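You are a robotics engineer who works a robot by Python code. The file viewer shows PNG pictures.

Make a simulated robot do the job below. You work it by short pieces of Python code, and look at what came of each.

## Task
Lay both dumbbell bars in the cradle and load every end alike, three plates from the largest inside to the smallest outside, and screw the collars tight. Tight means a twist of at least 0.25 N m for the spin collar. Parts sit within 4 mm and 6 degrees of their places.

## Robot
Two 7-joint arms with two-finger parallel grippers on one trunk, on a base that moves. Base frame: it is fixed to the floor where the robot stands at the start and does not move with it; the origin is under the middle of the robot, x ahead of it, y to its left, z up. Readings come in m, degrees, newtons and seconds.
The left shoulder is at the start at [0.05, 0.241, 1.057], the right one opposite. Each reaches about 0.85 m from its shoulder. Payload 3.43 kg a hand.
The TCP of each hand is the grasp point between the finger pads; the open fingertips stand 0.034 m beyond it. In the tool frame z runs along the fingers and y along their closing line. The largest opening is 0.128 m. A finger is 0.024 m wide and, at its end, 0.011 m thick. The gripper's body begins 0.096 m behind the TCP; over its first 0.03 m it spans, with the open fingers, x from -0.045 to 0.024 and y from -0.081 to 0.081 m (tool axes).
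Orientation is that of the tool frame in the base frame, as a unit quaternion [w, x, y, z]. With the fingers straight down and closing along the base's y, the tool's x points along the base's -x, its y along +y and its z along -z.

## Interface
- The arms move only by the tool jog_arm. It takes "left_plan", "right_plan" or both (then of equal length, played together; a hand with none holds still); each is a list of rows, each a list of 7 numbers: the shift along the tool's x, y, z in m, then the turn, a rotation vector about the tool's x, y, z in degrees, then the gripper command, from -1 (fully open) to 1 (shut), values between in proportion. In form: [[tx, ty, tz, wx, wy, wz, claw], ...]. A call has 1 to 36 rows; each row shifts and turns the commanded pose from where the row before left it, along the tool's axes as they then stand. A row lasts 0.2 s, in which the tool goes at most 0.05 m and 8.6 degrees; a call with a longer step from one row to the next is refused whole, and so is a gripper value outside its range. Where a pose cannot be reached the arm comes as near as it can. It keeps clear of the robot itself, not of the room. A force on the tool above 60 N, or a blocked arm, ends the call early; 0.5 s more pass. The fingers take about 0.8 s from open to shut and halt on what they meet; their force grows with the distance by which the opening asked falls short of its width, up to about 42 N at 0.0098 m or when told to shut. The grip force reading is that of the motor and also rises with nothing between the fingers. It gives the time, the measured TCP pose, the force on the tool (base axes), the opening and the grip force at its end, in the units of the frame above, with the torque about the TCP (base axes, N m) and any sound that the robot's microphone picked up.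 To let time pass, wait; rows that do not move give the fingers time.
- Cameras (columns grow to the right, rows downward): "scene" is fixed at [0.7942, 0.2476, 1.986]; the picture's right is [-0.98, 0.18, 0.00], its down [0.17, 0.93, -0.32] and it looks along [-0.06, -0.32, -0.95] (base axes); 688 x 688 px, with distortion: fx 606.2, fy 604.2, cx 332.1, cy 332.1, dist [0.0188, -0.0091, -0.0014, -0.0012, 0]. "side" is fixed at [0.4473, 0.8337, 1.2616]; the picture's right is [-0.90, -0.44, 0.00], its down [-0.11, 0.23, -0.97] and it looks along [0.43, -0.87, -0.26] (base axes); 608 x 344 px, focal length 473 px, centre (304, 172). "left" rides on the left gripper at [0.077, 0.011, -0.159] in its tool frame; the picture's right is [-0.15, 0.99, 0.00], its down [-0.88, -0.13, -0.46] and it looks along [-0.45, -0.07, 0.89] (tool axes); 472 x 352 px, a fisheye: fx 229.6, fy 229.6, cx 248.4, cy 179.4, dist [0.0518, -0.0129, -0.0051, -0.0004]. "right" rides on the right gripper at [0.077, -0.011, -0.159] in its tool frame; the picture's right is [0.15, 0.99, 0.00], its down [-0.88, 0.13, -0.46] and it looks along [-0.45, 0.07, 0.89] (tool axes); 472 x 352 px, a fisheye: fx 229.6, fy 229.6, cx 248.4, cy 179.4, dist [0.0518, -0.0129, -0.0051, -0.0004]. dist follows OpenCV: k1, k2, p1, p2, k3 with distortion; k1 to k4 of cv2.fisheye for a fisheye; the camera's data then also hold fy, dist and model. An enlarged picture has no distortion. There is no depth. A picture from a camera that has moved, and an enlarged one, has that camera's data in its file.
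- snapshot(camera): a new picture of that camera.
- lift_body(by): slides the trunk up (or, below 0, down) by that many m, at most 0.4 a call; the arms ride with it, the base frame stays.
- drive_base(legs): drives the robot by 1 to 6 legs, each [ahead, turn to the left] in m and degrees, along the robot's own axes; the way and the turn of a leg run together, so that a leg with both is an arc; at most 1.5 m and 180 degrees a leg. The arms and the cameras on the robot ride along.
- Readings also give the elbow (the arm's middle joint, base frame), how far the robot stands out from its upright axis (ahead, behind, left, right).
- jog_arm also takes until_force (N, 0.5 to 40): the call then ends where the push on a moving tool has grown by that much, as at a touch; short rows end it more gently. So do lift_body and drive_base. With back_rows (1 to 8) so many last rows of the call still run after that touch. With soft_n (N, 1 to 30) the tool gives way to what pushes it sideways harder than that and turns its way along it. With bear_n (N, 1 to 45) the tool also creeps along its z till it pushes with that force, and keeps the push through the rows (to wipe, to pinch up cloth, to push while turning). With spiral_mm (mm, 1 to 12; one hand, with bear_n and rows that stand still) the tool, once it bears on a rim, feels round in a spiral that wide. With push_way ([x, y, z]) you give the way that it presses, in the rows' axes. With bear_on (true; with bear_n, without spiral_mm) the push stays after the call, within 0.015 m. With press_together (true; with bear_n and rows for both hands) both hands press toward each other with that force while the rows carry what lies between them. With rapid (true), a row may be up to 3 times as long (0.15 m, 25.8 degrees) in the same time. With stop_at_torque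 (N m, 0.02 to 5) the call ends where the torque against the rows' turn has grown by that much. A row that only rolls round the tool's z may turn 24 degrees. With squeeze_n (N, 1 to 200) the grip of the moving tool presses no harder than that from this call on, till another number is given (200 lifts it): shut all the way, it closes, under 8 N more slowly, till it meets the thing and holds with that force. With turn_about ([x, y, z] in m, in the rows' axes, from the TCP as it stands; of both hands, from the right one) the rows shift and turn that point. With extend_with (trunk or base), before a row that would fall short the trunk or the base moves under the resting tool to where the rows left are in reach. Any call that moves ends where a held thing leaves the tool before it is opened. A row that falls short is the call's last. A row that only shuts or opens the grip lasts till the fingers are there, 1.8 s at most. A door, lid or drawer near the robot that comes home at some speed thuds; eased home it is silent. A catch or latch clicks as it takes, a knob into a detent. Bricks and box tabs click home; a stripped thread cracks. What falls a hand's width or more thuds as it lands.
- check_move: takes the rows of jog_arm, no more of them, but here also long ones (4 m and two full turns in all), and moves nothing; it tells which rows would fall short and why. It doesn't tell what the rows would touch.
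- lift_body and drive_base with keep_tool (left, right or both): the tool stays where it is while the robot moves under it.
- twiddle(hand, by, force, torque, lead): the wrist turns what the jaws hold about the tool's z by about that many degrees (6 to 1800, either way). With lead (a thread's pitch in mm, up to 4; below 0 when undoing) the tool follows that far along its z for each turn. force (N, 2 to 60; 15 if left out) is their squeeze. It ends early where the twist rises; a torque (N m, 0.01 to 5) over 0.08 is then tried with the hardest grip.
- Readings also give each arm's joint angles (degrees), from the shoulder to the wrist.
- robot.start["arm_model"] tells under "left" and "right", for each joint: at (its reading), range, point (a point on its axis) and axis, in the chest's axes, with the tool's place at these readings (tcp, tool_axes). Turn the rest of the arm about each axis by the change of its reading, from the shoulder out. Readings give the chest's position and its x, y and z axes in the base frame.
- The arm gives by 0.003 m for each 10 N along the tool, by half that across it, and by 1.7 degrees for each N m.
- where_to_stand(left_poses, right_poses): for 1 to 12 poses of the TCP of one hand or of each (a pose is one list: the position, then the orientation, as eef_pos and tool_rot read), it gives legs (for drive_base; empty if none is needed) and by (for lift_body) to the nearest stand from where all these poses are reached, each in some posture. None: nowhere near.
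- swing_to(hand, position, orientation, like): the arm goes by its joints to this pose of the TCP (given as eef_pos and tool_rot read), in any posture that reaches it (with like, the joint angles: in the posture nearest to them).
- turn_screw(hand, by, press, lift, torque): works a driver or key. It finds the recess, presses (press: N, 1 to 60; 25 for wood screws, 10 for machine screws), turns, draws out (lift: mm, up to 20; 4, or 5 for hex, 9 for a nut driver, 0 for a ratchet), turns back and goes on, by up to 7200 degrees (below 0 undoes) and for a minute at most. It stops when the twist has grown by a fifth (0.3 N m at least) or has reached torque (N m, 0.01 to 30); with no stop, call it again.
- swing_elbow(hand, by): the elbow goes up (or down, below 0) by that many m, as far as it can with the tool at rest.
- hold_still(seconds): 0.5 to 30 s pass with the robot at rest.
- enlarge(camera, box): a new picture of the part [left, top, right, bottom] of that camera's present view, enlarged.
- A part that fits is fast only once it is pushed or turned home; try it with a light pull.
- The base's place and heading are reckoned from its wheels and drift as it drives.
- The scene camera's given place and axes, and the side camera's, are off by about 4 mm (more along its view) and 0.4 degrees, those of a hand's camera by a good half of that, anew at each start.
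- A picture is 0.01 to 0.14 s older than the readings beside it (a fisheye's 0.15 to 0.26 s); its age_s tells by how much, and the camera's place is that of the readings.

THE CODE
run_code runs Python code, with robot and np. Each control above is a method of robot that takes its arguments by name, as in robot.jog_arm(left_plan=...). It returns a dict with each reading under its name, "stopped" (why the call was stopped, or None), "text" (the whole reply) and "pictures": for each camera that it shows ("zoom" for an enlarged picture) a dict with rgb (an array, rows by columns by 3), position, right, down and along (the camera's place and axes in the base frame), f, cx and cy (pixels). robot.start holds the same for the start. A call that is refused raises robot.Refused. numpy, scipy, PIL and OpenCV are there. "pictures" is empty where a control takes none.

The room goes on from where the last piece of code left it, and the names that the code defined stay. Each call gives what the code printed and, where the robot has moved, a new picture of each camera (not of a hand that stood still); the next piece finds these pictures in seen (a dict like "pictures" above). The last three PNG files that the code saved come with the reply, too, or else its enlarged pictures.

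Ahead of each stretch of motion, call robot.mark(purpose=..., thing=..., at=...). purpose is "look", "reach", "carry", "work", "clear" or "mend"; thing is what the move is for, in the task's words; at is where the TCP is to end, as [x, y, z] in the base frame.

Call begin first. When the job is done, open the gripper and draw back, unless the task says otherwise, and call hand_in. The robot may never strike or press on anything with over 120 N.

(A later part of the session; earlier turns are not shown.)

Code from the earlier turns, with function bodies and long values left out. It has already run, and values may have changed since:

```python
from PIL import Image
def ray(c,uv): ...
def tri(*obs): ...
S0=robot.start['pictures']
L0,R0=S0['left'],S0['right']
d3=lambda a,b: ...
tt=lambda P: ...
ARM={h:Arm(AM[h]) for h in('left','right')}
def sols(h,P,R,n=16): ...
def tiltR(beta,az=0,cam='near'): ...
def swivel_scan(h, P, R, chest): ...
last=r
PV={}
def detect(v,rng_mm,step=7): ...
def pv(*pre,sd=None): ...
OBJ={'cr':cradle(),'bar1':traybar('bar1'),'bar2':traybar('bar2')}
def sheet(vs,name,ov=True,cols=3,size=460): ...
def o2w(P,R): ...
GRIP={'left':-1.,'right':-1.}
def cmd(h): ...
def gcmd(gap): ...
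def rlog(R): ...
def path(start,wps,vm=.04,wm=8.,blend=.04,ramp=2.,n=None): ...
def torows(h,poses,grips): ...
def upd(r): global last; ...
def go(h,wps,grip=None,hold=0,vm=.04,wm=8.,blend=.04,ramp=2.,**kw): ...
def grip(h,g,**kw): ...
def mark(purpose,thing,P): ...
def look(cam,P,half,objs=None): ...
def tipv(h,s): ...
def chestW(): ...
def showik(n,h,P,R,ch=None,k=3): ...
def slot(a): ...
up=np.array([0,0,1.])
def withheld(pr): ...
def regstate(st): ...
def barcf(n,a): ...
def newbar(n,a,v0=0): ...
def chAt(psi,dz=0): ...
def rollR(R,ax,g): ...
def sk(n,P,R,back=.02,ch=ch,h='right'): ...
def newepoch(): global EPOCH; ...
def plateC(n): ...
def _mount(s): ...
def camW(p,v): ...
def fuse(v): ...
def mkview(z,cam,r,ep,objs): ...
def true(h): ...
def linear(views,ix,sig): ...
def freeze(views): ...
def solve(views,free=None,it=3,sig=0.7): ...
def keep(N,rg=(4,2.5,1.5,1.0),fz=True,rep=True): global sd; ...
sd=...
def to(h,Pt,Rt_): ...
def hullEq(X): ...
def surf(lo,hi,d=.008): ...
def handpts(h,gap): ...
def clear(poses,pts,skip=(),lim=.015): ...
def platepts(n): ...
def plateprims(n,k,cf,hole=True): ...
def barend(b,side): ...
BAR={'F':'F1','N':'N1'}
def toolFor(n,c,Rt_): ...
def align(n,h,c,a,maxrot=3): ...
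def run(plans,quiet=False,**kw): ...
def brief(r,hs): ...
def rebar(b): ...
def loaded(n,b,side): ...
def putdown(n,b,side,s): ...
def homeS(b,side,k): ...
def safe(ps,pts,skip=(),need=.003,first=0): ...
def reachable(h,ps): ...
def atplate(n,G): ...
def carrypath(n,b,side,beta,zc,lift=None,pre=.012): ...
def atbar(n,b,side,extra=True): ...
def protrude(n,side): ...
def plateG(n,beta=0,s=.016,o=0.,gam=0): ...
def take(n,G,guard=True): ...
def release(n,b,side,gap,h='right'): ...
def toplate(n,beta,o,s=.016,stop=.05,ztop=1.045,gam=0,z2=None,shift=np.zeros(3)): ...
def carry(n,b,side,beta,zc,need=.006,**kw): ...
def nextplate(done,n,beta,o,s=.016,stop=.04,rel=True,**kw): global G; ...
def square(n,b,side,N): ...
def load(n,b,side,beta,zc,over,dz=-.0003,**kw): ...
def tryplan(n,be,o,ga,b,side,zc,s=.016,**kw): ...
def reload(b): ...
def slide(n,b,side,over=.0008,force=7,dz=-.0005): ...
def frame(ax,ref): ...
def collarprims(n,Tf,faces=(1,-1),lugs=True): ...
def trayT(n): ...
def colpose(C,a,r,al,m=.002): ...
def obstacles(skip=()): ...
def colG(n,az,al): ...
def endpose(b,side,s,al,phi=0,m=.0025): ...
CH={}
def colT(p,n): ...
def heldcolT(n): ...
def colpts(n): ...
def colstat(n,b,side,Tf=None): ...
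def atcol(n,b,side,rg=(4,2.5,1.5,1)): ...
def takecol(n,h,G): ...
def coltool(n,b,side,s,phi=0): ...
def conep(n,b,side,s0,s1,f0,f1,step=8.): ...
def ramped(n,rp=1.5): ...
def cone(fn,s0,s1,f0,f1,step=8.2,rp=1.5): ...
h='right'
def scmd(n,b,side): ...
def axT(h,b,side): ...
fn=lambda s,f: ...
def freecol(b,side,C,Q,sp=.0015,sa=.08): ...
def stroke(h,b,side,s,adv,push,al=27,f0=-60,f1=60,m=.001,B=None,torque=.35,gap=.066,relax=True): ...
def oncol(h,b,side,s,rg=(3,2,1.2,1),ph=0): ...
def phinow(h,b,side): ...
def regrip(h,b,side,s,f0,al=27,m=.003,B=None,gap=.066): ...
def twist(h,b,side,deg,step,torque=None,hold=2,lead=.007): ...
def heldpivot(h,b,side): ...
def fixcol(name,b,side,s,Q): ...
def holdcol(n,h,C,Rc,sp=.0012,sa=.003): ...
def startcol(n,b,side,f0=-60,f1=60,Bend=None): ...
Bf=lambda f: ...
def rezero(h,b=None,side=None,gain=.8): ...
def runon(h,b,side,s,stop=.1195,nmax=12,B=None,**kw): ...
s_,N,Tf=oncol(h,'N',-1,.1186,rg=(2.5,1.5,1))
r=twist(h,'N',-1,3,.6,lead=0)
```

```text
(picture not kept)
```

```python
fixcol('cNR','N',-1,.1187,Tf(PV)[1]); rezero(h)
P,R=cmd(h); park=(np.array([.67,-.27,1.08]),tiltR(50,80)); w1=P-R[:,2]*.045
ps=path((P,R),[(w1,R),park],blend=.025,ramp=2.5)
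if safe(ps,handpts(h,.066),need=.001) and reachable(h,ps):
    mark('clear','collar',park[0]); grip(h,gcmd(.066),quiet=True); r=run({h:(ps+[ps[-1]],None)}); print(r['chest position'],r['stands out'],o2w(r['right_elbow'],np.eye(3))[0])
ch=chAt(-22)
showik('c1','left',*colG('c1',np.degrees(PV['c1_ph'])-30,31),ch=ch,k=2); showik('c2','left',*colG('c2',np.degrees(PV['c2_ph'])-30,0),ch=ch,k=2)
for f in(-60,0,60): showik('F %d'%f,'left',*endpose('F',1,.14,28,f),ch=ch,k=3)
for f in(-90,0,90): showik('N %d'%f,'left',*endpose('N',1,.14,0,f),ch=ch,k=3)
N=[look('scene',slot(-1),.17),look('scene',slot(1),.17)]; reload('N'); reload('F'); N=[look('scene',slot(-1),.17),look('scene',slot(1),.17),look('side',slot(1)+[-.08,.08,0],.17)]; keep(N,rg=(2,1.5,1)); pv(BAR['N'],BAR['F']); sheet(N,'o1',cols=3,size=400)
```

```text
rows 21 near {'R9': (0.0091, 0), 'cNR': (0.005, 0)}
right hand would fall short: row 8, 9, 10, 11, 12, 13, 14, 15, 16, 17, 18, 19, 20 (row 8: joint 5, 7 at its end (1 is at the shoulder); short by 0.006 m and 6.0 degrees; another posture of the arm reaches the last pose; with extend_with the robot looks for a place from which the rows are in reach)
c1 left dist 0.575
     m 45 [ 74.  49. -58.  47.  78. -68. -18.] [0.7  0.36 1.06]
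     m 29 [ 95.   6. 106.  47. 105.  69. 110.] [0.73 0.16 1.13]
c2 left dist 0.576
     m 27 [  96.   44. -101.   47.   98.  -88.   -8.] [0.72 0.33 1.13]
     m 23 [100.   0. 111.  47.  68.  82. 127.] [0.72 0.13 1.16]
F -60 left dist 0.540
     m 23 [ 73.  67. -87.  63. -15.  92. -43.] [0.65 0.43 1.07]
     m 17 [ 46.  61. -41.  63. 145. -98. 150.] [0.64 0.42 1.01]
     m 0 [-66. 135.   3.  64.  36.  98. -74.] [0.7  0.35 1.18]
F 0 left dist 0.429
     m 46 [ 48.  88. -57.  98. -31.  57. -82.] [0.57 0.5  1.1 ]
     m 41 [  6.  65.   6.  98. 121. -74. 117.] [0.56 0.48 0.99]
     m 14 [ 56.  88. -65.  98. 150. -57.  98.] [0.57 0.5  1.1 ]
F 60 left dist 0.347
     m 26 [  -4.  111.  -37.  118. -126.  -37.  -37.] [0.56 0.49 1.21]
     m 26 [ -6. 111. -36. 118.  56.  37. 142.] [0.56 0.49 1.21]
     m 26 [ -19.   43.   31.  118.  -75.   55. -114.] [0.45 0.45 0.9 ]
N -90 left dist 0.340
     m 24 [ -23.  114.  -39.  120. -139.  -70.  104.] [0.59 0.47 1.21]
     m 24 [ 30. 103. -79. 120.  22.  60. -58.] [0.52 0.52 1.16]
     m 24 [-33.  33.  35. 120. -48.  77.  11.] [0.38 0.44 0.89]
N 0 left dist 0.340
     m 24 [ -23.  113.  -40.  120. -140.  -70.   14.] [0.59 0.47 1.21]
     m 24 [  56.  103. -101.  120.   15.   58. -141.] [0.5  0.53 1.14]
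     m 24 [-30.  29.  36. 120. 128. -81. 105.] [0.38 0.42 0.87]
N 90 left dist 0.340
     m 24 [ -23.  114.  -39.  120. -139.  -70.  -76.] [0.59 0.47 1.21]
     m 24 [ 19. 104. -70. 120.  25.  61. 119.] [0.53 0.51 1.17]
     m 24 [-29.  29.  36. 120. 128. -81.  15.] [0.38 0.42 0.87]
0 scene 562 med 0.07 mm | 1 scene 556 med 0.09 mm | 2 side 544 med 0.12 mm | 
N18_u 0.0008; N18_v -0.0011; N18_z 0.0000; N18_a -0.0020; N18_b -0.0009; F17_u -0.0002; F17_v 0.0009; F17_z -0.0000; F17_a -0.0009; F17_b -0.0013
at 553 s; pictures: scene, side, o1.png
```

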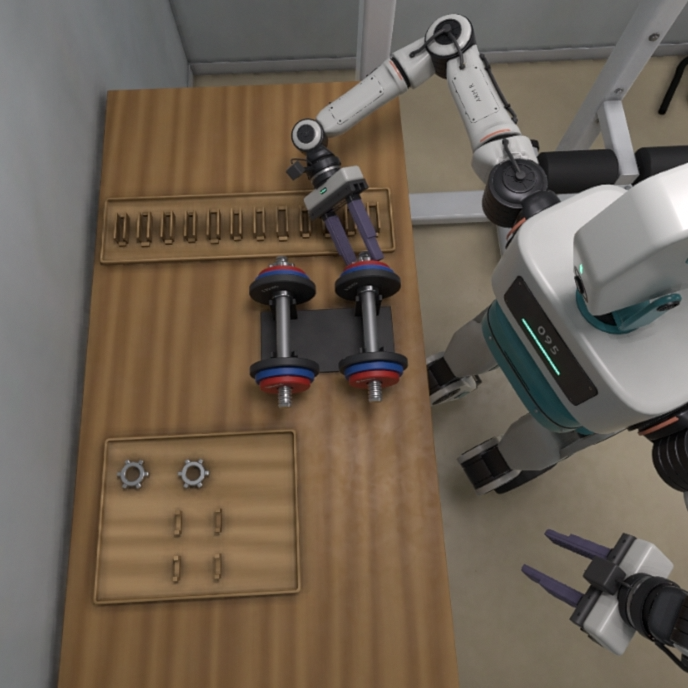

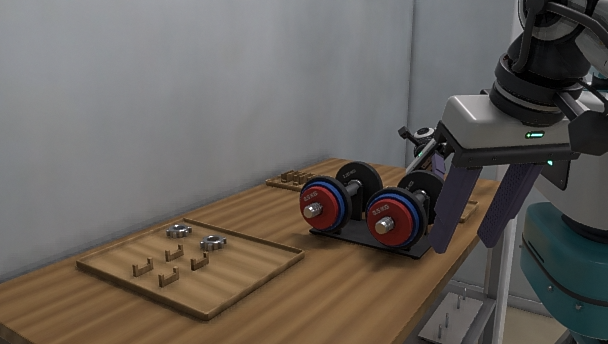

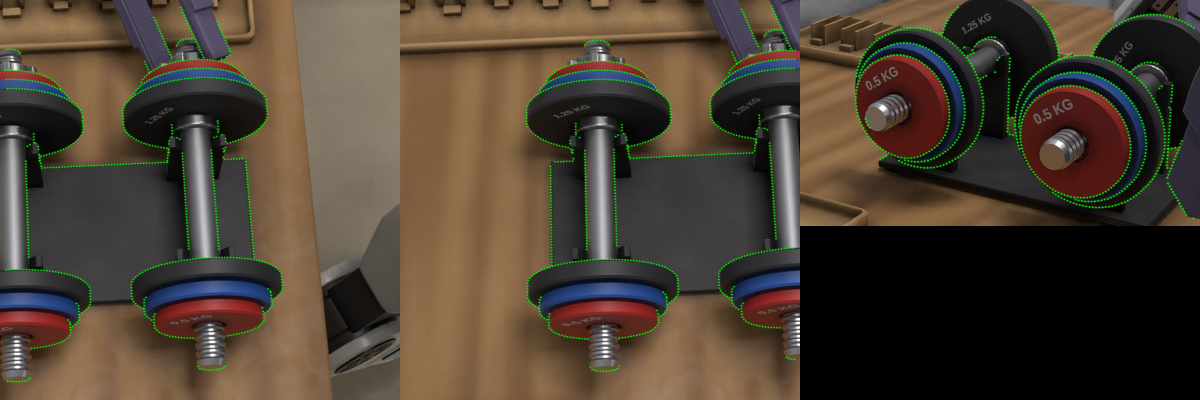

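```python
P,R=cmd(h); park=(np.array([.68,-.23,1.07]),endpose('N',-1,.14,40,20)[1]); w1=P-R[:,2]*.045
ps=path((P,R),[(w1,R),park],blend=.025,ramp=2.5,vm=.03)
if safe(ps,handpts(h,.066),need=.001) and reachable(h,ps):
    mark('clear','collar',park[0]); grip(h,gcmd(.066),quiet=True); r=run({h:(ps+[ps[-1]],None)}); print(r['chest position'],r['stands out'],o2w(r['right_elbow'],np.eye(3))[0])
    N=[look('right',slot(-1)+[.08,-.1,0],.17)]; sheet(N,'o1',ov=False,size=472)
```

```text
rows 9 near {'div': (0.0147, 0), 'R9': (0.0066, 0), 'cNR': (0.0048, 0)}
r t=556.0 P [ 0.6794 -0.2296  1.0694] err [-0.6  0.4 -0.6] F [ 0.1 -0.2 -0.6] T [-0.02  0.01 -0.01] gap 0.0662 J 95 113 -76 108 148 -98 133
[0.2855, -0.0141, 1.1201] [0.351, 0.28, 0.613, 0.626] [ 0.4595 -0.4852  1.1157]
at 556 s; pictures: scene, right, side, o1.png
```

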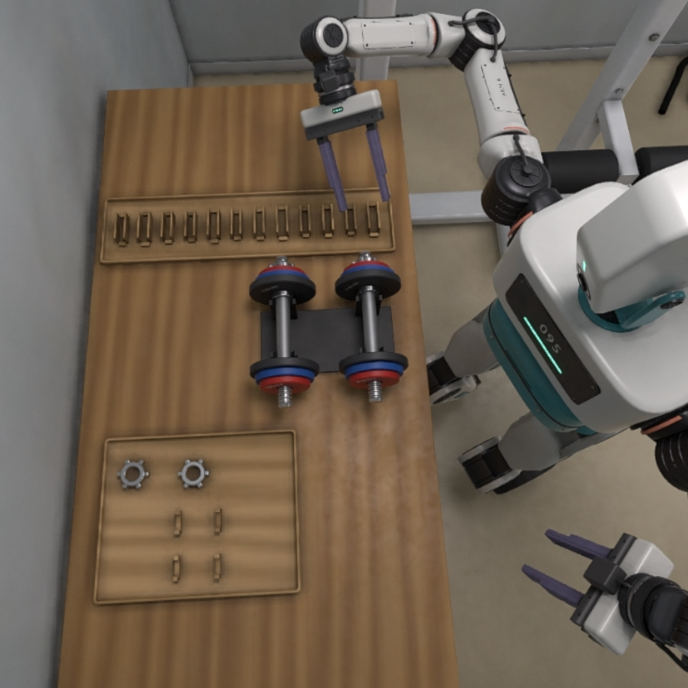

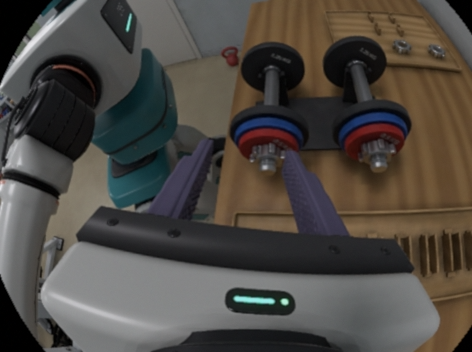

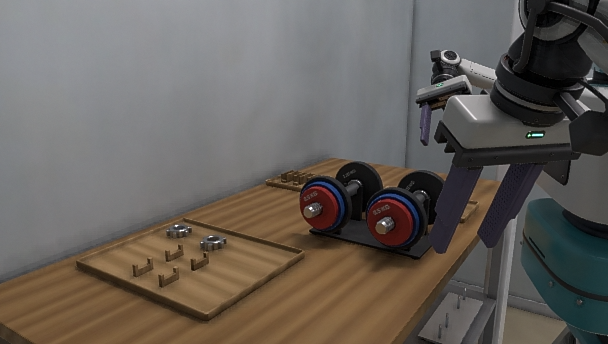

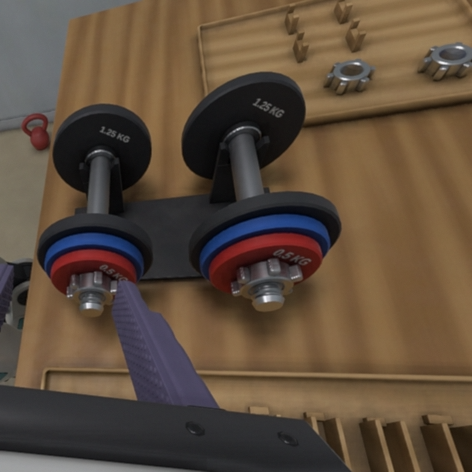

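```python
def hx(c1,uv1a,uv1b,c2,uv2):
    o,d1=ray(c1,uv1a); _,d2=ray(c1,uv1b); n=np.cross(d1,d2); o2,e=ray(c2,uv2); return o2+e*((o-o2)@n)/(e@n)
pts=[tt(hx(S0['scene'],a_,b_,S0['side'],uv)) for a_,b_ in(((363,5),(360,78)),((396,5),(389,78))) for uv in((512,60),(530,60))]
print(pts,[round(float(np.hypot(p[0]-.286,p[1]-.02)),2) for p in pts])
if min(np.hypot(p[0]-.286,p[1]-.02) for p in pts)>.73:
    mark('reach','collar',colG('c1',np.degrees(PV['c1_ph'])-30,31)[0])
    r=robot.drive_base(legs=[[0,-46]]); upd(r); brief(r,['left']); print(r['robot x, y, heading'],r['chest position'])
    newepoch()
```

```text
[array([ 0.6379, -0.7592,  1.2175]), array([ 0.6176, -0.9689,  1.2128]), array([ 0.5995, -0.5505,  1.2231]), array([ 0.5763, -0.698 ,  1.22  ])] [0.85, 1.04, 0.65, 0.77]
at 556 s; pictures: none, as the robot has not moved
```

```python
foot=tri((L0,d3(358,355)),(R0,d3(474,287))); print(tt(foot[0]),foot[1])
pp_=[tt(hx(R0,d3(470,290),d3(0,600),S0['scene'],uv)) for uv in((394,20),(362,20))]; print(pp_)
rmin=min(np.hypot(p[0]-.286,p[1]-.02) for p in pp_+[tt(foot[0])]); print(rmin)
w=true('right')[0]-true('right')[1][:,2]*.236; print('wrist radius',np.hypot(w[0]-.286,w[1]-.02))
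if rmin>.73:
    mark('reach','collar',colG('c1',np.degrees(PV['c1_ph'])-30,31)[0])
    r=robot.drive_base(legs=[[0,-46]]); upd(r); newepoch(); brief(r,['left']); print(r['robot x, y, heading'],r['chest position'])
```

```text
[ 0.5669 -0.6867  0.0971] [0.0026, 0.0026]
[array([ 0.5834, -0.6361,  1.0289]), array([ 0.6389, -0.7201,  0.9505])]
0.7203570495264053
wrist radius 0.619932927172474
at 556 s; pictures: none, as the robot has not moved
```

```python
mark('reach','collar',colG('c1',np.degrees(PV['c1_ph'])-30,31)[0])
r=robot.drive_base(legs=[[0,-46]]); upd(r); newepoch(); brief(r,['left']); print(r['robot x, y, heading'],r['chest position'])
N=[look('left',[.75,.05,.93],.16),look('scene',tipv('left',0),.09),look('side',tipv('left',0),.1),look('right',[.75,-.1,.93],.2),look('scene',tipv('right',0),.08)]
for g_ in(14,8,4):
    for v in N: detect(v,g_)
    solve(N,lambda n:n.startswith('e3'),it=2,sig=g_*.4)
keep(N,rg=(4,2.5,1.5),fz=False); pv('e2','e3',sd=sd); sheet(N,'o1',cols=5,size=270)
```

```text
l t=558.6 P [0.6648 0.1608 1.081 ] err [0. 0. 0.] F [ 0.9 -0.9  0.2] T [ 0.    0.   -0.01] gap 0.0504 J 99 86 -58 129 125 -96 -13
[0.2853, -0.0136, -29.5] [0.2855, -0.0139, 1.1201]
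0 left 294 med 0.19 mm | 1 scene 157 med 0.14 mm | 3 right 299 med 0.25 mm | 4 scene 112 med 0.18 mm | 
e2_u 0.0021(0.6); e2_v -0.0018(0.7); e2_y -0.0001(1.2); e3_u 0.0022(0.8); e3_v -0.0020(0.8); e3_y 0.0060(1.5)
at 559 s; pictures: scene, right, left, side, o1.png
```

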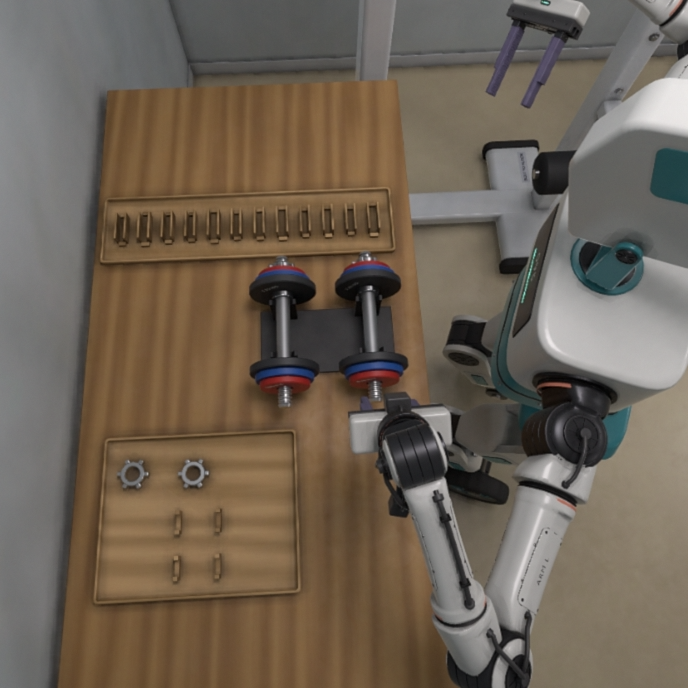

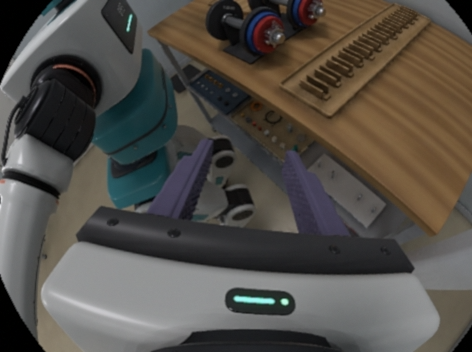

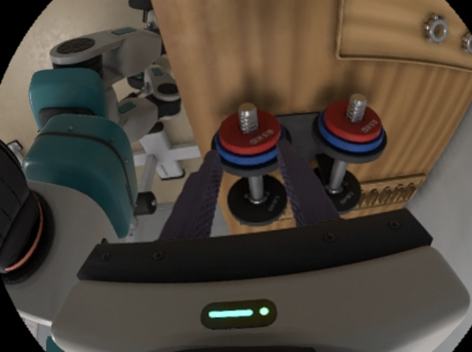

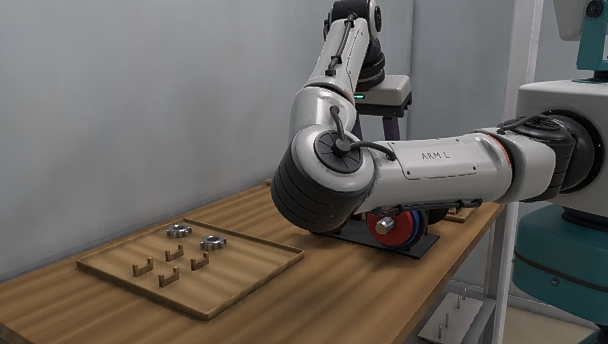

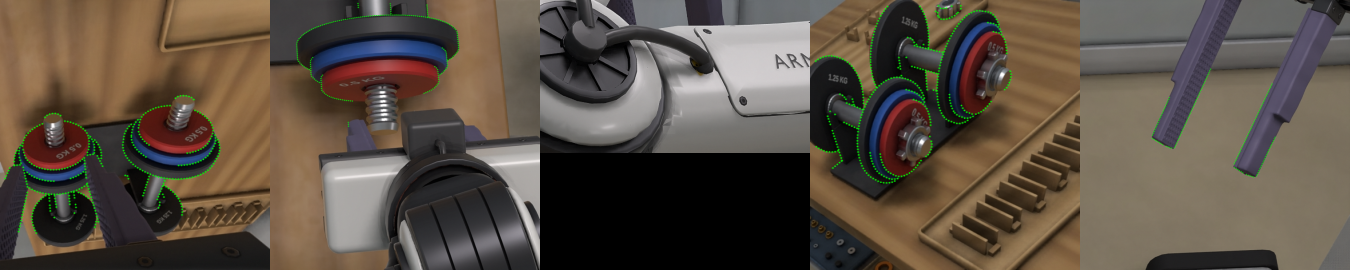

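```python
import inspect
h='left'
ph=np.degrees(PV['c1_ph']); print(ph, trayT('c1')(PV)[0], trayT('c2')(PV)[0])
for az,al in[(ph-30,31),(ph-30,27),(ph-60,27),(ph,27),(ph-90,27)]:
    G=colG('c1',az,al); print(az,al,G[0].round(4)); print(G[1].round(2)); showik('c1',h,*G)
print(cmd(h)[0],cmd(h)[1].round(2))
for f in(-60,0,60):
    E=endpose('F',1,.147,27,f); print(f,E[0].round(4),E[1][:,2].round(2),E[1][:,0].round(2)); showik('F',h,*E)
s1=robot.snapshot(camera='scene'); s2=robot.snapshot(camera='side'); s3=robot.snapshot(camera='left')
Image.fromarray(s1['pictures']['scene']['rgb']).save('a.png');Image.fromarray(s2['pictures']['side']['rgb']).save('b.png');Image.fromarray(s3['pictures']['left']['rgb']).save('c.png')
```

```text
-2.641472625087363 [1.107  0.2204 0.8634] [0.9992 0.2246 0.8634]
-32.64147262508736 31 [1.0964 0.2272 0.8925]
[[-0.72  0.54  0.43]
 [ 0.46  0.84 -0.28]
 [-0.52  0.   -0.86]]
c1 left dist 0.576
     m 45 [ 70.  47. -48.  47.  71. -70. -20.] [0.7  0.35 1.06]
     m 29 [ 94.   6. 105.  47. 105.  68. 110.] [0.73 0.16 1.14]
     m 14 [ 100.   49. -120.   47.  -58.   49.  158.] [0.7  0.35 1.15]
-32.64147262508736 27 [1.0976 0.2264 0.8929]
[[-0.75  0.54  0.38]
 [ 0.48  0.84 -0.24]
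 [-0.45  0.   -0.89]]
c1 left dist 0.588
     m 37 [ 77.  44. -58.  39.  76. -71. -21.] [0.71 0.33 1.08]
     m 32 [ 82.   9.  73.  39. -48. -80. -58.] [0.73 0.18 1.08]
     m 31 [ 93.   8. 103.  39. 102.  70. 117.] [0.73 0.18 1.13]
-62.64147262508736 27 [1.1019 0.2303 0.8929]
[[-0.41  0.89  0.21]
 [ 0.79  0.46 -0.4 ]
 [-0.45  0.   -0.89]]
c1 left dist 0.638
-2.641472625087363 27 [1.0959 0.2209 0.8929]
[[-0.89  0.05  0.45]
 [ 0.04  1.   -0.02]
 [-0.45  0.   -0.89]]
c1 left dist 0.567
     m 45 [ 80.  46. -71.  51.  66. -70.  25.] [0.71 0.34 1.08]
     m 20 [ 96.  -3. 108.  51.  88.  57. 147.] [0.71 0.12 1.15]
     m 20 [ 94.  -3. 103.  51. -87. -59. -33.] [0.71 0.12 1.14]
-92.64147262508736 27 [1.1075 0.2315 0.8929]
[[ 0.04  1.   -0.02]
 [ 0.89 -0.05 -0.45]
 [-0.45  0.   -0.89]]
c1 left dist 0.699
[0.664  0.1629 1.081 ] [[-0.03  1.    0.02]
 [ 0.91  0.04 -0.42]
 [-0.42  0.   -0.91]]
-60 [0.8371 0.1576 0.9398] [-0.39 -0.89 -0.23] [ 0.77 -0.45  0.45]
F left dist 0.542
     m 23 [ 71.  67. -87.  63. -15.  92. -44.] [0.65 0.44 1.08]
     m 17 [ 44.  60. -39.  63. 144. -98. 149.] [0.64 0.43 1.01]
0 [0.8275 0.1576 0.9454] [ 0.   -0.89 -0.45] [ 0.   -0.45  0.89]
F left dist 0.434
     m 47 [ 52.  87. -63.  97. -28.  58. -85.] [0.56 0.5  1.11]
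     m 37 [-29. 101.   7.  97. -10.  54. -99.] [0.58 0.49 1.16]
     m 16 [ 21.  85. -30.  97. 148. -59.  97.] [0.56 0.5  1.09]
60 [0.8178 0.1576 0.9398] [ 0.39 -0.89 -0.23] [-0.77 -0.45  0.45]
F left dist 0.357
     m 28 [  -8.  110.  -35.  116. -128.  -39.  -36.] [0.56 0.49 1.21]
     m 28 [-11. 111. -33. 116.  55.  41. 142.] [0.56 0.49 1.22]
     m 28 [ -19.   42.   30.  116.  -72.   56. -118.] [0.45 0.45 0.9 ]
at 559 s; pictures: a.png, b.png, c.png
```

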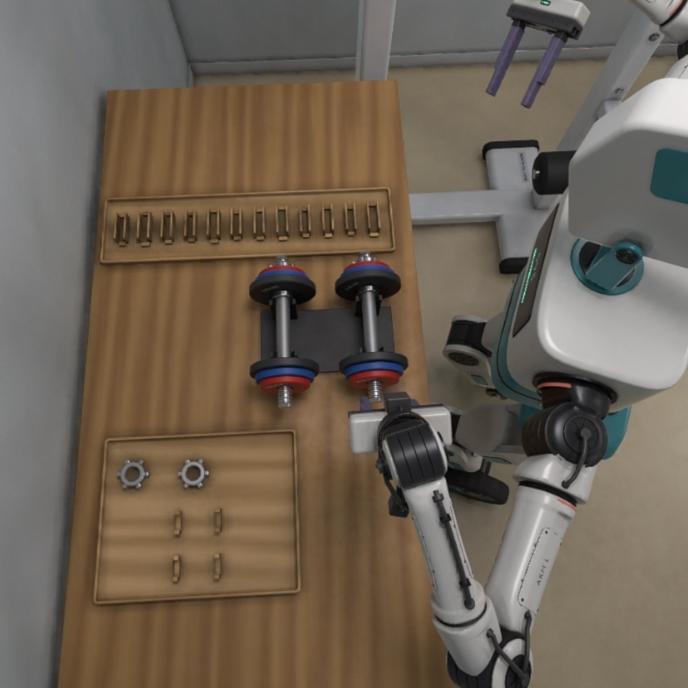

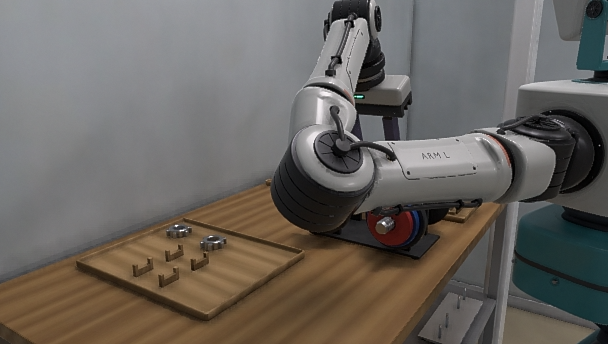

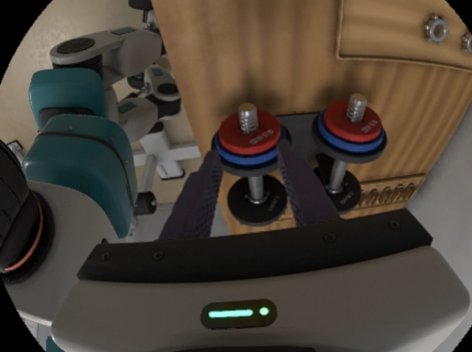

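```python
am=robot.start['arm_model']['left']
print(am if not isinstance(am,dict) else {k:(v if k!='joints' else [j['range'] for j in v]) for k,v in am.items()})
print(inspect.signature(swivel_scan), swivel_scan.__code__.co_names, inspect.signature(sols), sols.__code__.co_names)
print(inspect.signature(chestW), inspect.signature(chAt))
G=colG('c1',ph-30,31)
pre=(G[0]-G[1][:,2]*.04,G[1])
ps=path(cmd(h),[(G[0]-G[1][:,2]*.12,G[1]),pre]); print(len(ps))
def chk2(h,ps):
    if len(ps)>36: ps=[ps[i] for i in np.linspace(0,len(ps)-1,36).round().astype(int)]
    return robot.check_move(**{h+'_plan':torows(h,ps,[GRIP[h]]*len(ps))})
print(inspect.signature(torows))
```

```text
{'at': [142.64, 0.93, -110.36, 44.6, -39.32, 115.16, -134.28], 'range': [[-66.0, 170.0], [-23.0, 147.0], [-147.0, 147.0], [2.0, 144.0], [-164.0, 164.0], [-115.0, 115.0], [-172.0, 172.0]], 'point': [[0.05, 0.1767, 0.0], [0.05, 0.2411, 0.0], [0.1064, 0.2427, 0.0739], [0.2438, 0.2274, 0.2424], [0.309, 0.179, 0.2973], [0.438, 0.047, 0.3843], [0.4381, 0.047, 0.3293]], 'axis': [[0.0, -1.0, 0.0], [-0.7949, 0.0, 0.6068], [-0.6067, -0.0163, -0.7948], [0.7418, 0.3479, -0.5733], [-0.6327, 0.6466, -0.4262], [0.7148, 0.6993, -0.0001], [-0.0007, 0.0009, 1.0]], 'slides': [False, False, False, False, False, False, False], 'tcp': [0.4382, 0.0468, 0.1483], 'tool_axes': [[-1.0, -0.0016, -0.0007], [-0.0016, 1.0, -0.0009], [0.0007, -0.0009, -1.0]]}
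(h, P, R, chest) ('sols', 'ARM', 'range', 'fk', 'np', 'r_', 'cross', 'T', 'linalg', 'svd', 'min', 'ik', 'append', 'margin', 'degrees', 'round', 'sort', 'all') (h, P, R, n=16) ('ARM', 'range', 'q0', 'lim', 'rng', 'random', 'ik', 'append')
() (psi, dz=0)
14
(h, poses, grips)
at 559 s; pictures: none, as the robot has not moved
```

```python
def chk2(h,ps):
    if len(ps)>36: ps=[ps[i] for i in np.linspace(0,len(ps)-1,36).round().astype(int)]
    return robot.check_move(**{h+'_plan':torows(h,ps,[GRIP[h]]*len(ps))})
def sub(ps,n): return [ps[i] for i in np.linspace(0,len(ps)-1,n).round().astype(int)]
U=lambda T_,dz:(T_[0]+up*dz,T_[1])
a1=path(cmd(h),[(G[0]-G[1][:,2]*.12,G[1]),G])
E=lambda s,f:endpose('F',1,s,31,f)
for name,via in[('A',[U(G,.18),U(E(.162,25),.125),U(E(.162,-25),.08),E(.16,-60)]),('B',[U(G,.18),U(E(.162,25),.125),E(.16,30)])]:
    a2=path(G,via)
    f0=-60 if name=='A' else 30
    a3=[E(.147,f) for f in np.linspace(f0,60,6)[1:]]+[E(.13,f) for f in np.linspace(60,-60,6)[1:]]+[E(.12,f) for f in np.linspace(-60,60,6)[1:]]
    r=chk2(h,sub(a1,6)+sub(a2,15)+a3); print(name,len(a2),r['text']); print()
```

```text
Traceback (most recent call last):
  File "code106", line 12, in <module>
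    r=chk2(h,sub(a1,6)+sub(a2,15)+a3); print(name,len(a2),r['text']); print()
  File "code106", line 3, in chk2
    return robot.check_move(**{h+'_plan':torows(h,ps,[GRIP[h]]*len(ps))})
           ~~~~~~~~~~~~~~~~^^^^^^^^^^^^^^^^^^^^^^^^^^^^^^^^^^^^^^^^^^^^^^
Refused: a row must be a list of 7 entries
at 559 s; pictures: none, as the robot has not moved
```

```python
x=torows(h,a1[:2],[GRIP[h]]*2); print(type(x),len(x),x)
```

```text
<class 'tuple'> 2 ([[0.0027490424937429226, 0.00945667654242284, 0.00108790184585315, -0.6333175314706918, -0.13340225523134916, -1.2017777294516319, 0.21875], [0.0076586281481991975, 0.02849913708222765, 0.0035595037625525, -1.899952594412079, -0.4002067656940514, -3.6053331883549005, 0.21875]], (array([0.7167, 0.0798, 1.0726]), array([[ 0.0048,  1.    ,  0.0067],
       [ 0.902 , -0.0015, -0.4318],
       [-0.4317,  0.0081, -0.902 ]])))
at 559 s; pictures: none, as the robot has not moved
```

```python
def chk2(h,ps):
    if len(ps)>36: ps=[ps[i] for i in np.linspace(0,len(ps)-1,36).round().astype(int)]
    return robot.check_move(**{h+'_plan':torows(h,ps,[GRIP[h]]*len(ps))[0]})
for name,via in[('A',[U(G,.18),U(E(.162,25),.125),U(E(.162,-25),.08),E(.16,-60)]),('B',[U(G,.18),U(E(.162,25),.125),E(.16,30)])]:
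    a2=path(G,via)
    f0=-60 if name=='A' else 30
    a3=[E(.147,f) for f in np.linspace(f0,60,6)[1:]]+[E(.13,f) for f in np.linspace(60,-60,6)[1:]]+[E(.12,f) for f in np.linspace(-60,60,6)[1:]]
    try:
        r=chk2(h,sub(a1,6)+sub(a2,15)+a3); print(name,len(a2),r['text']); print()
    except Exception as e: print(name,e)
```

```text
A 32 every row is in reach

B 24 every row is in reach
at 559 s; pictures: scene, side
```

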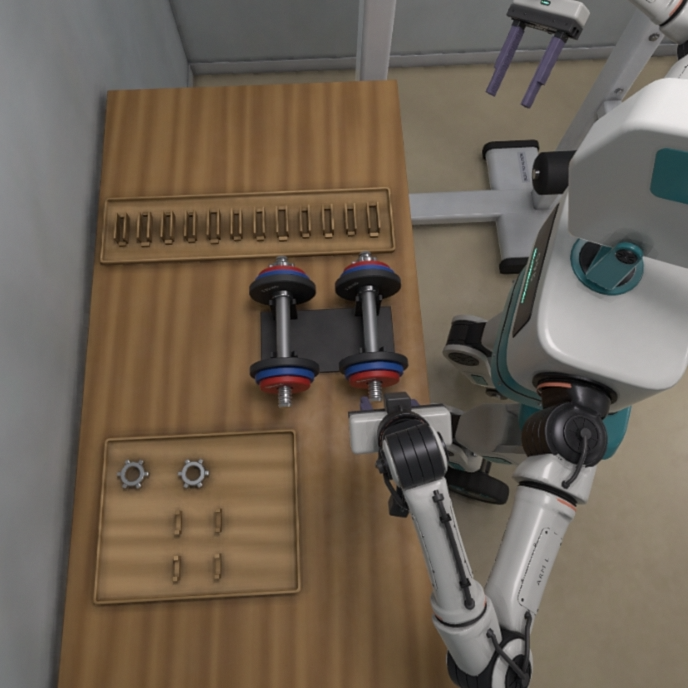

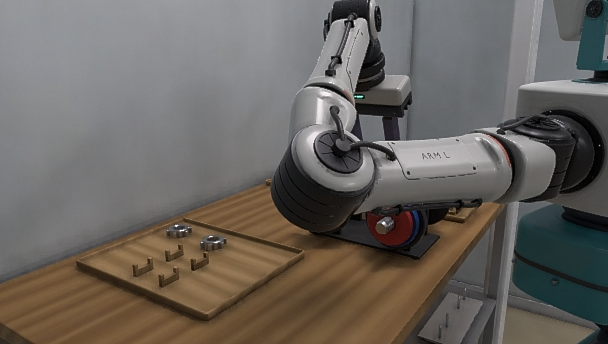

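```python
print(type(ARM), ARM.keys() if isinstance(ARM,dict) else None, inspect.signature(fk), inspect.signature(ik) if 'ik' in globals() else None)
ch=chestW(); print(ch)
x=swivel_scan(h,*( (ch[1].T@(E(.147,0)[0]-ch[0]), ch[1].T@E(.147,0)[1]) ),np.zeros(3)); print(len(x), x[:2])
hp=handpts(h,.056)
for al in(27,31):
  for s in(.147,.12):
    print(al,s,clear([endpose('F',1,s,al,f,.003) for f in np.linspace(-60,60,13)],hp,lim=.02))
print(clear(a1,handpts(h,.066),lim=.02))
```

```text
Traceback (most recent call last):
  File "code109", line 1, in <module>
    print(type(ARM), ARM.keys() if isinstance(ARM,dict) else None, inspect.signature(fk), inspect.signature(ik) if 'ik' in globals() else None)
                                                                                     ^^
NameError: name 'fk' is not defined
at 559 s; pictures: none, as the robot has not moved
```

```python
A_=ARM[h]; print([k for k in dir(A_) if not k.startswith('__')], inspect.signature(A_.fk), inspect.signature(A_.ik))
ch=chestW(); print(ch)
q=np.radians(last['left_joint angles']); o=A_.fk(q); print([np.shape(t) for t in o]); print(o)
hp=handpts(h,.056)
for al in(27,31):
  for s in(.147,.12):
    print(al,s,clear([endpose('F',1,s,al,f,.003) for f in np.linspace(-60,60,13)],hp,lim=.02))
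print(clear(a1,handpts(h,.066),lim=.02))
```

```text
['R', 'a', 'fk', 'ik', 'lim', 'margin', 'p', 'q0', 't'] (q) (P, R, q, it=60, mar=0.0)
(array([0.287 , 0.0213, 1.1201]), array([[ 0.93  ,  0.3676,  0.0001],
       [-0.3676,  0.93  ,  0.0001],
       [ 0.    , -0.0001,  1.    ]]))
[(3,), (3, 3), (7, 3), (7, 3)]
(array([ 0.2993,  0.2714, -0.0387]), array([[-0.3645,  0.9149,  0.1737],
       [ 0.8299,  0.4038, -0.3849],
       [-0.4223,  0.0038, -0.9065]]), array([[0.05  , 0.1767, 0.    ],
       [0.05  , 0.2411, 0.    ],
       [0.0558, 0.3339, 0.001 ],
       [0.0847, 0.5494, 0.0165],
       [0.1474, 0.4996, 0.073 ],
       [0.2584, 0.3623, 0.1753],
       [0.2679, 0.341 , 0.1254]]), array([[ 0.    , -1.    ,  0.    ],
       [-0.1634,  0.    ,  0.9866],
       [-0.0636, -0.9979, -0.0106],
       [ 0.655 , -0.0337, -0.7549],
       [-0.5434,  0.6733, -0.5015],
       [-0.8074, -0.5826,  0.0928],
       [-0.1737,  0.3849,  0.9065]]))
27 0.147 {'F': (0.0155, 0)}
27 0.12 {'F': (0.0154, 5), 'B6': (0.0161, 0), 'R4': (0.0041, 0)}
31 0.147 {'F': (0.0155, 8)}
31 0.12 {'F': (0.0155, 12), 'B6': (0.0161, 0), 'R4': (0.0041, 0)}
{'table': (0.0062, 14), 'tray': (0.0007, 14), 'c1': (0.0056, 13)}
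at 559 s; pictures: none, as the robot has not moved
```

```python
def track(h,ps,q,ch=None,pr=3):
    A_=ARM[h]; ch=ch or chestW(); q=np.radians(np.array(q,float)); lim=np.array(A_.lim); mid=lim.mean(1); hw=(lim[:,1]-lim[:,0])/2
    for i,(P,R) in enumerate(ps):
        Pc=ch[1].T@(P-ch[0]); Rc=ch[1].T@R
        for it in range(30):
            p,Q,pts,ax=A_.fk(q); J=np.r_[np.cross(ax,p-pts).T,ax.T*.25]
            e=np.r_[Pc-p,rlog(Rc@Q.T)*.25]; Ji=J.T@np.linalg.inv(J@J.T+1e-5*np.eye(6))
            x=(q-mid)/hw; g=-np.sign(x)*np.maximum(abs(x)-.7,0)**2*1.0
            dq=Ji@e+(np.eye(7)-Ji@J)@g; q=np.clip(q+dq*min(1,.2/max(abs(dq).max(),1e-9)),lim[:,0],lim[:,1])
        if i%pr==0 or i==len(ps)-1: print(i,np.degrees(q).round(0),'err %.4f'%np.linalg.norm(e),'elbow',(ch[0]+ch[1]@pts[3]).round(2),'wrist',(ch[0]+ch[1]@pts[5]).round(2))
    return np.degrees(q)
print(np.array(A_.lim)[0])
q=track(h,a1,last['left_joint angles'],pr=5)
a2=path(G,[U(G,.18),U(E(.162,25),.125),U(E(.162,-25),.08),E(.16,-60)]); q2=track(h,a2,q)
q3=track(h,[E(.147,f) for f in np.linspace(-60,60,17)],q2,pr=2)
q4=track(h,[E(.12,f) for f in np.linspace(60,-60,17)],q3,pr=4)
```

```text
[-1.1519  2.9671]
0 [100.  87. -60. 129. 124. -95. -13.] err 0.0000 elbow [0.57 0.5  1.14] wrist [0.67 0.27 1.29]
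5 [ 93.  83. -70. 105. 103. -85. -14.] err 0.0000 elbow [0.59 0.49 1.13] wrist [0.79 0.31 1.25]
10 [ 89.  64. -74.  68.  89. -73. -10.] err 0.0000 elbow [0.66 0.42 1.12] wrist [0.94 0.32 1.19]
14 [ 81.  50. -76.  47.  90. -61. -18.] err 0.0000 elbow [0.7  0.36 1.09] wrist [0.99 0.29 1.09]
0 [ 82.  51. -76.  47.  90. -63. -18.] err 0.0000 elbow [0.7  0.36 1.1 ] wrist [0.99 0.29 1.1 ]
3 [ 95.  48. -76.  42.  88. -75. -18.] err 0.0000 elbow [0.71 0.35 1.14] wrist [0.99 0.29 1.21]
6 [102.  48. -75.  41.  92. -87.  -3.] err 0.0000 elbow [0.7  0.35 1.17] wrist [0.98 0.3  1.28]
9 [102.  56. -77.  53. 104. -90.  23.] err 0.0000 elbow [0.68 0.39 1.16] wrist [0.96 0.32 1.27]
12 [101.  66. -79.  68. 116. -86.  47.] err 0.0000 elbow [0.65 0.43 1.15] wrist [0.92 0.34 1.26]
15 [ 96.  78. -77.  83. 126. -78.  70.] err 0.0000 elbow [0.61 0.47 1.13] wrist [0.87 0.36 1.23]
18 [ 90.  90. -76. 100. 135. -65.  90.] err 0.0000 elbow [0.55 0.51 1.13] wrist [0.81 0.37 1.2 ]
21 [ 91.  92. -81. 102. 141. -65. 108.] err 0.0000 elbow [0.54 0.51 1.12] wrist [0.81 0.37 1.18]
24 [ 84.  84. -77.  90. 146. -76. 121.] err 0.0000 elbow [0.58 0.49 1.12] wrist [0.86 0.37 1.15]
27 [ 61.  73. -56.  76. 146. -90. 135.] err 0.0000 elbow [0.62 0.46 1.08] wrist [0.91 0.37 1.1 ]
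30 [  50.   60.  -44.   59.  143. -103.  146.] err 0.0000 elbow [0.64 0.42 1.03] wrist [0.94 0.37 1.01]
31 [  50.   59.  -44.   57.  143. -104.  147.] err 0.0000 elbow [0.65 0.42 1.02] wrist [0.94 0.37 1.  ]
0 [  50.   59.  -44.   59.  142. -102.  148.] err 0.0000 elbow [0.65 0.41 1.02] wrist [0.94 0.36 1.  ]
2 [ 44.  63. -37.  69. 137. -95. 140.] err 0.0000 elbow [0.63 0.44 1.02] wrist [0.92 0.36 1.03]
4 [ 35.  66. -27.  79. 132. -88. 132.] err 0.0000 elbow [0.61 0.45 1.02] wrist [0.89 0.36 1.05]
6 [ 23.  69. -14.  89. 128. -80. 124.] err 0.0000 elbow [0.59 0.47 1.02] wrist [0.86 0.36 1.06]
8 [  7.  71.   1.  98. 124. -71. 115.] err 0.0000 elbow [0.56 0.49 1.02] wrist [0.83 0.36 1.07]
10 [ -9.  68.  16. 106. 118. -64. 106.] err 0.0000 elbow [0.53 0.49 1.01] wrist [0.79 0.36 1.06]
12 [-16.  60.  25. 113. 110. -60.  97.] err 0.0000 elbow [0.5  0.49 0.97] wrist [0.76 0.36 1.05]
14 [-20.  52.  29. 118. 105. -56.  84.] err 0.0000 elbow [0.47 0.48 0.94] wrist [0.73 0.36 1.03]
16 [-22.  43.  31. 120. 103. -53.  67.] err 0.0000 elbow [0.44 0.45 0.91] wrist [0.71 0.36 1.  ]
0 [-20.  44.  26. 122.  98. -48.  71.] err 0.0000 elbow [0.45 0.45 0.91] wrist [0.71 0.33 1.  ]
4 [-11.  60.  19. 115. 106. -57. 101.] err 0.0000 elbow [0.51 0.48 0.97] wrist [0.76 0.33 1.05]
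8 [ 13.  67.  -4. 100. 120. -70. 120.] err 0.0000 elbow [0.57 0.48 1.01] wrist [0.83 0.33 1.07]
12 [ 34.  61. -22.  81. 126. -88. 137.] err 0.0000 elbow [0.62 0.44 1.  ] wrist [0.89 0.33 1.05]
16 [  49.   56.  -42.   61.  141. -100.  151.] err 0.0000 elbow [0.65 0.41 1.01] wrist [0.94 0.33 1.  ]
at 559 s; pictures: none, as the robot has not moved
```

```python
h='left'; G=colG('c1',np.degrees(PV['c1_ph'])-30,31)
mark('reach','spin collar',G[0])
wps=[(G[0]-G[1][:,2]*.12,G[1]),(G[0]-G[1][:,2]*.04,G[1])]
ps=path(cmd(h),wps)
if safe(ps,handpts(h,.066)) and reachable(h,ps):
    r=go(h,wps,grip=gcmd(.066),hold=2)
    C=trayT('c1')(PV)[0]
    N=[look(h,C,.04),look(h,C,.16),look(h,np.array([.83,.08,.92]),.12),look('scene',C+[-.03,0,.02],.14),look('side',C,.09)]
    keep(N); sheet(N,'o1'); pv('c1'); pv('e3'); print(true(h)[0]-cmd(h)[0], last['left_joint angles'])
```

```text
rows 14 near {}
l t=561.9 P [1.0784 0.2371 0.9262] err [-0.7 -1.2 -0.6] F [ 0.9 -0.1 -0.3] T [ 0.05 -0.    0.02] gap 0.0665 J 82 56 -73 55 88 -65 -14
0 left 281 med 0.28 mm | 1 left 120 med 0.35 mm | 2 left 118 med 0.30 mm | 3 scene 6 med 0.58 mm | 4 side 190 med 0.31 mm | 
c1_u 1.1070; c1_v 0.2204; c1_ph -0.0467
e3_u 0.0013; e3_v -0.0026; e3_y 0.0098
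[ 0.0006 -0.0011 -0.0009] [81.5, 55.5, -73.1, 54.8, 87.7, -65.1, -14.4]
at 562 s; pictures: scene, left, side, o1.png
```

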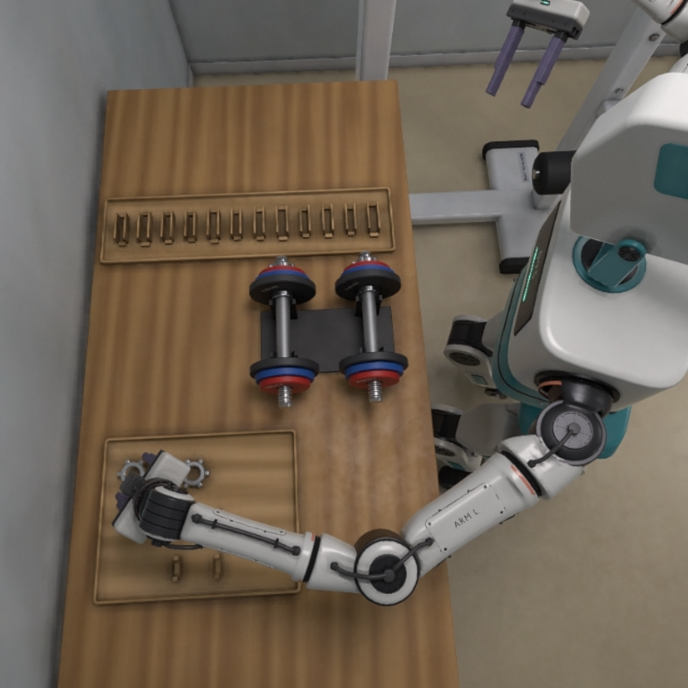

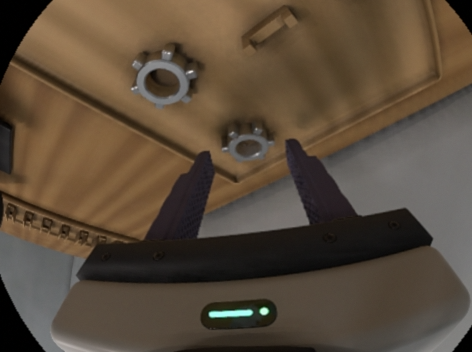

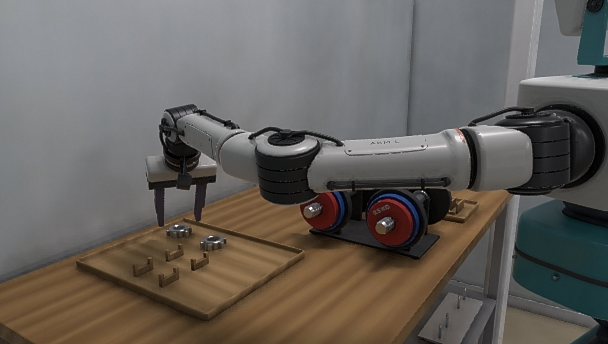

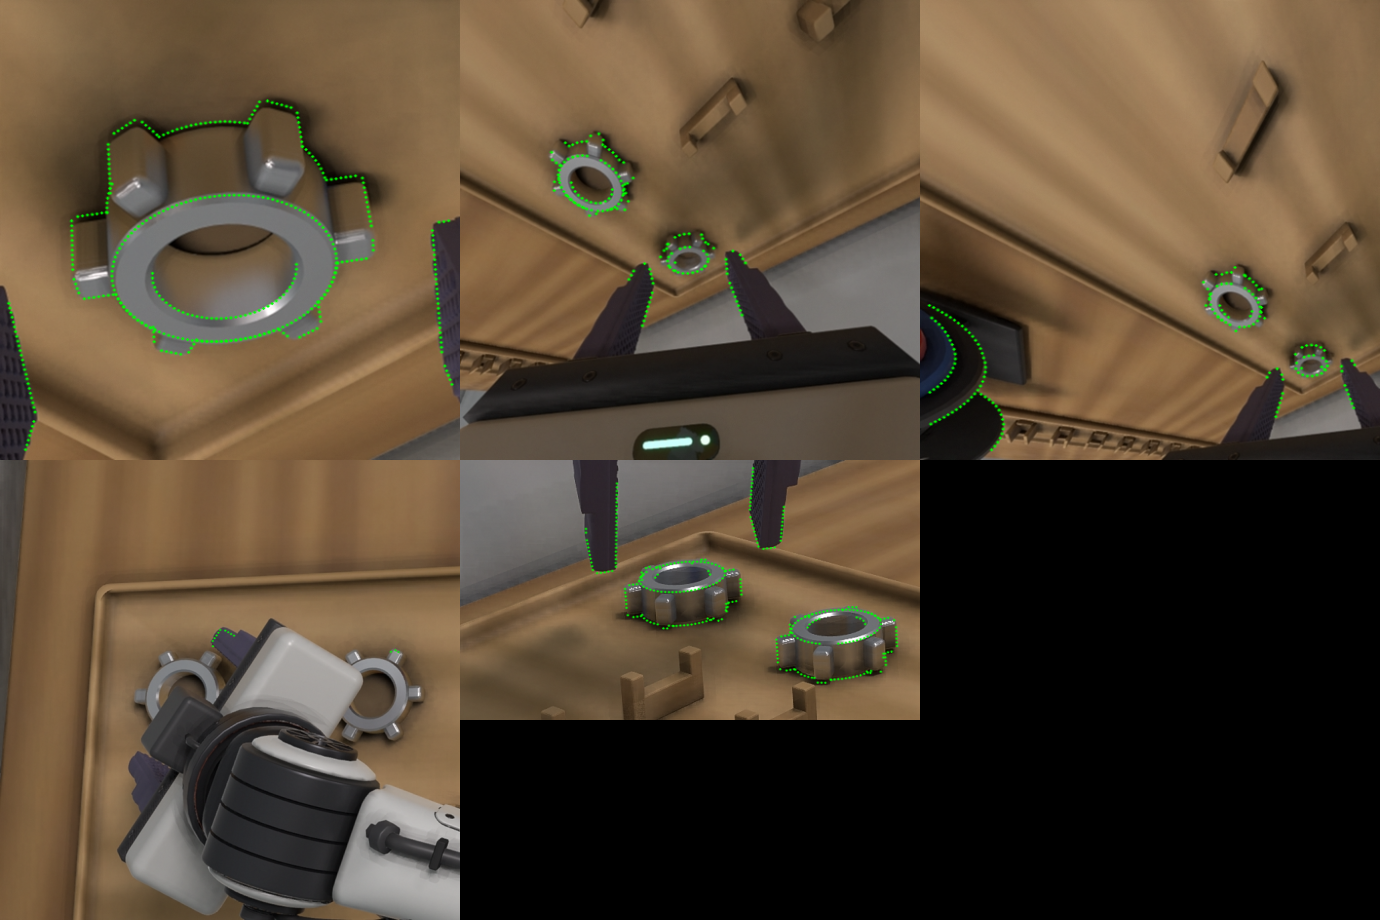

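```python
G=colG('c1',np.degrees(PV['c1_ph'])-30,31)
mark('reach','spin collar',G[0])
x=takecol('c1',h,G); print(x, list(OBJ), list(CH))
C=heldcolT('hc1')(PV)[0] if 'hc1' in CH else G[0]
print(C, trayT('c1')(PV)[0])
```

```text
l t=565.2 P [1.0967 0.2257 0.8935] err [ 0.9 -2.6  0.1] F [0.2 0.1 2.1] T [ 0.06 -0.02  0.  ] gap 0.0557 J 79 49 -72 45 88 -62 -20
True ['cr', 'c2', 'F', 'N', 'K5', 'K8', 'K1', 'K11', 'B6', 'B10', 'B3', 'B12', 'R9', 'R7', 'R4', 'R2', 'cFR', 'cNR'] ['hc4', 'hc3', 'hc1']
[1.1064 0.2195 0.8634] [1.107  0.2204 0.8634]
at 565 s; pictures: scene, left, side
```

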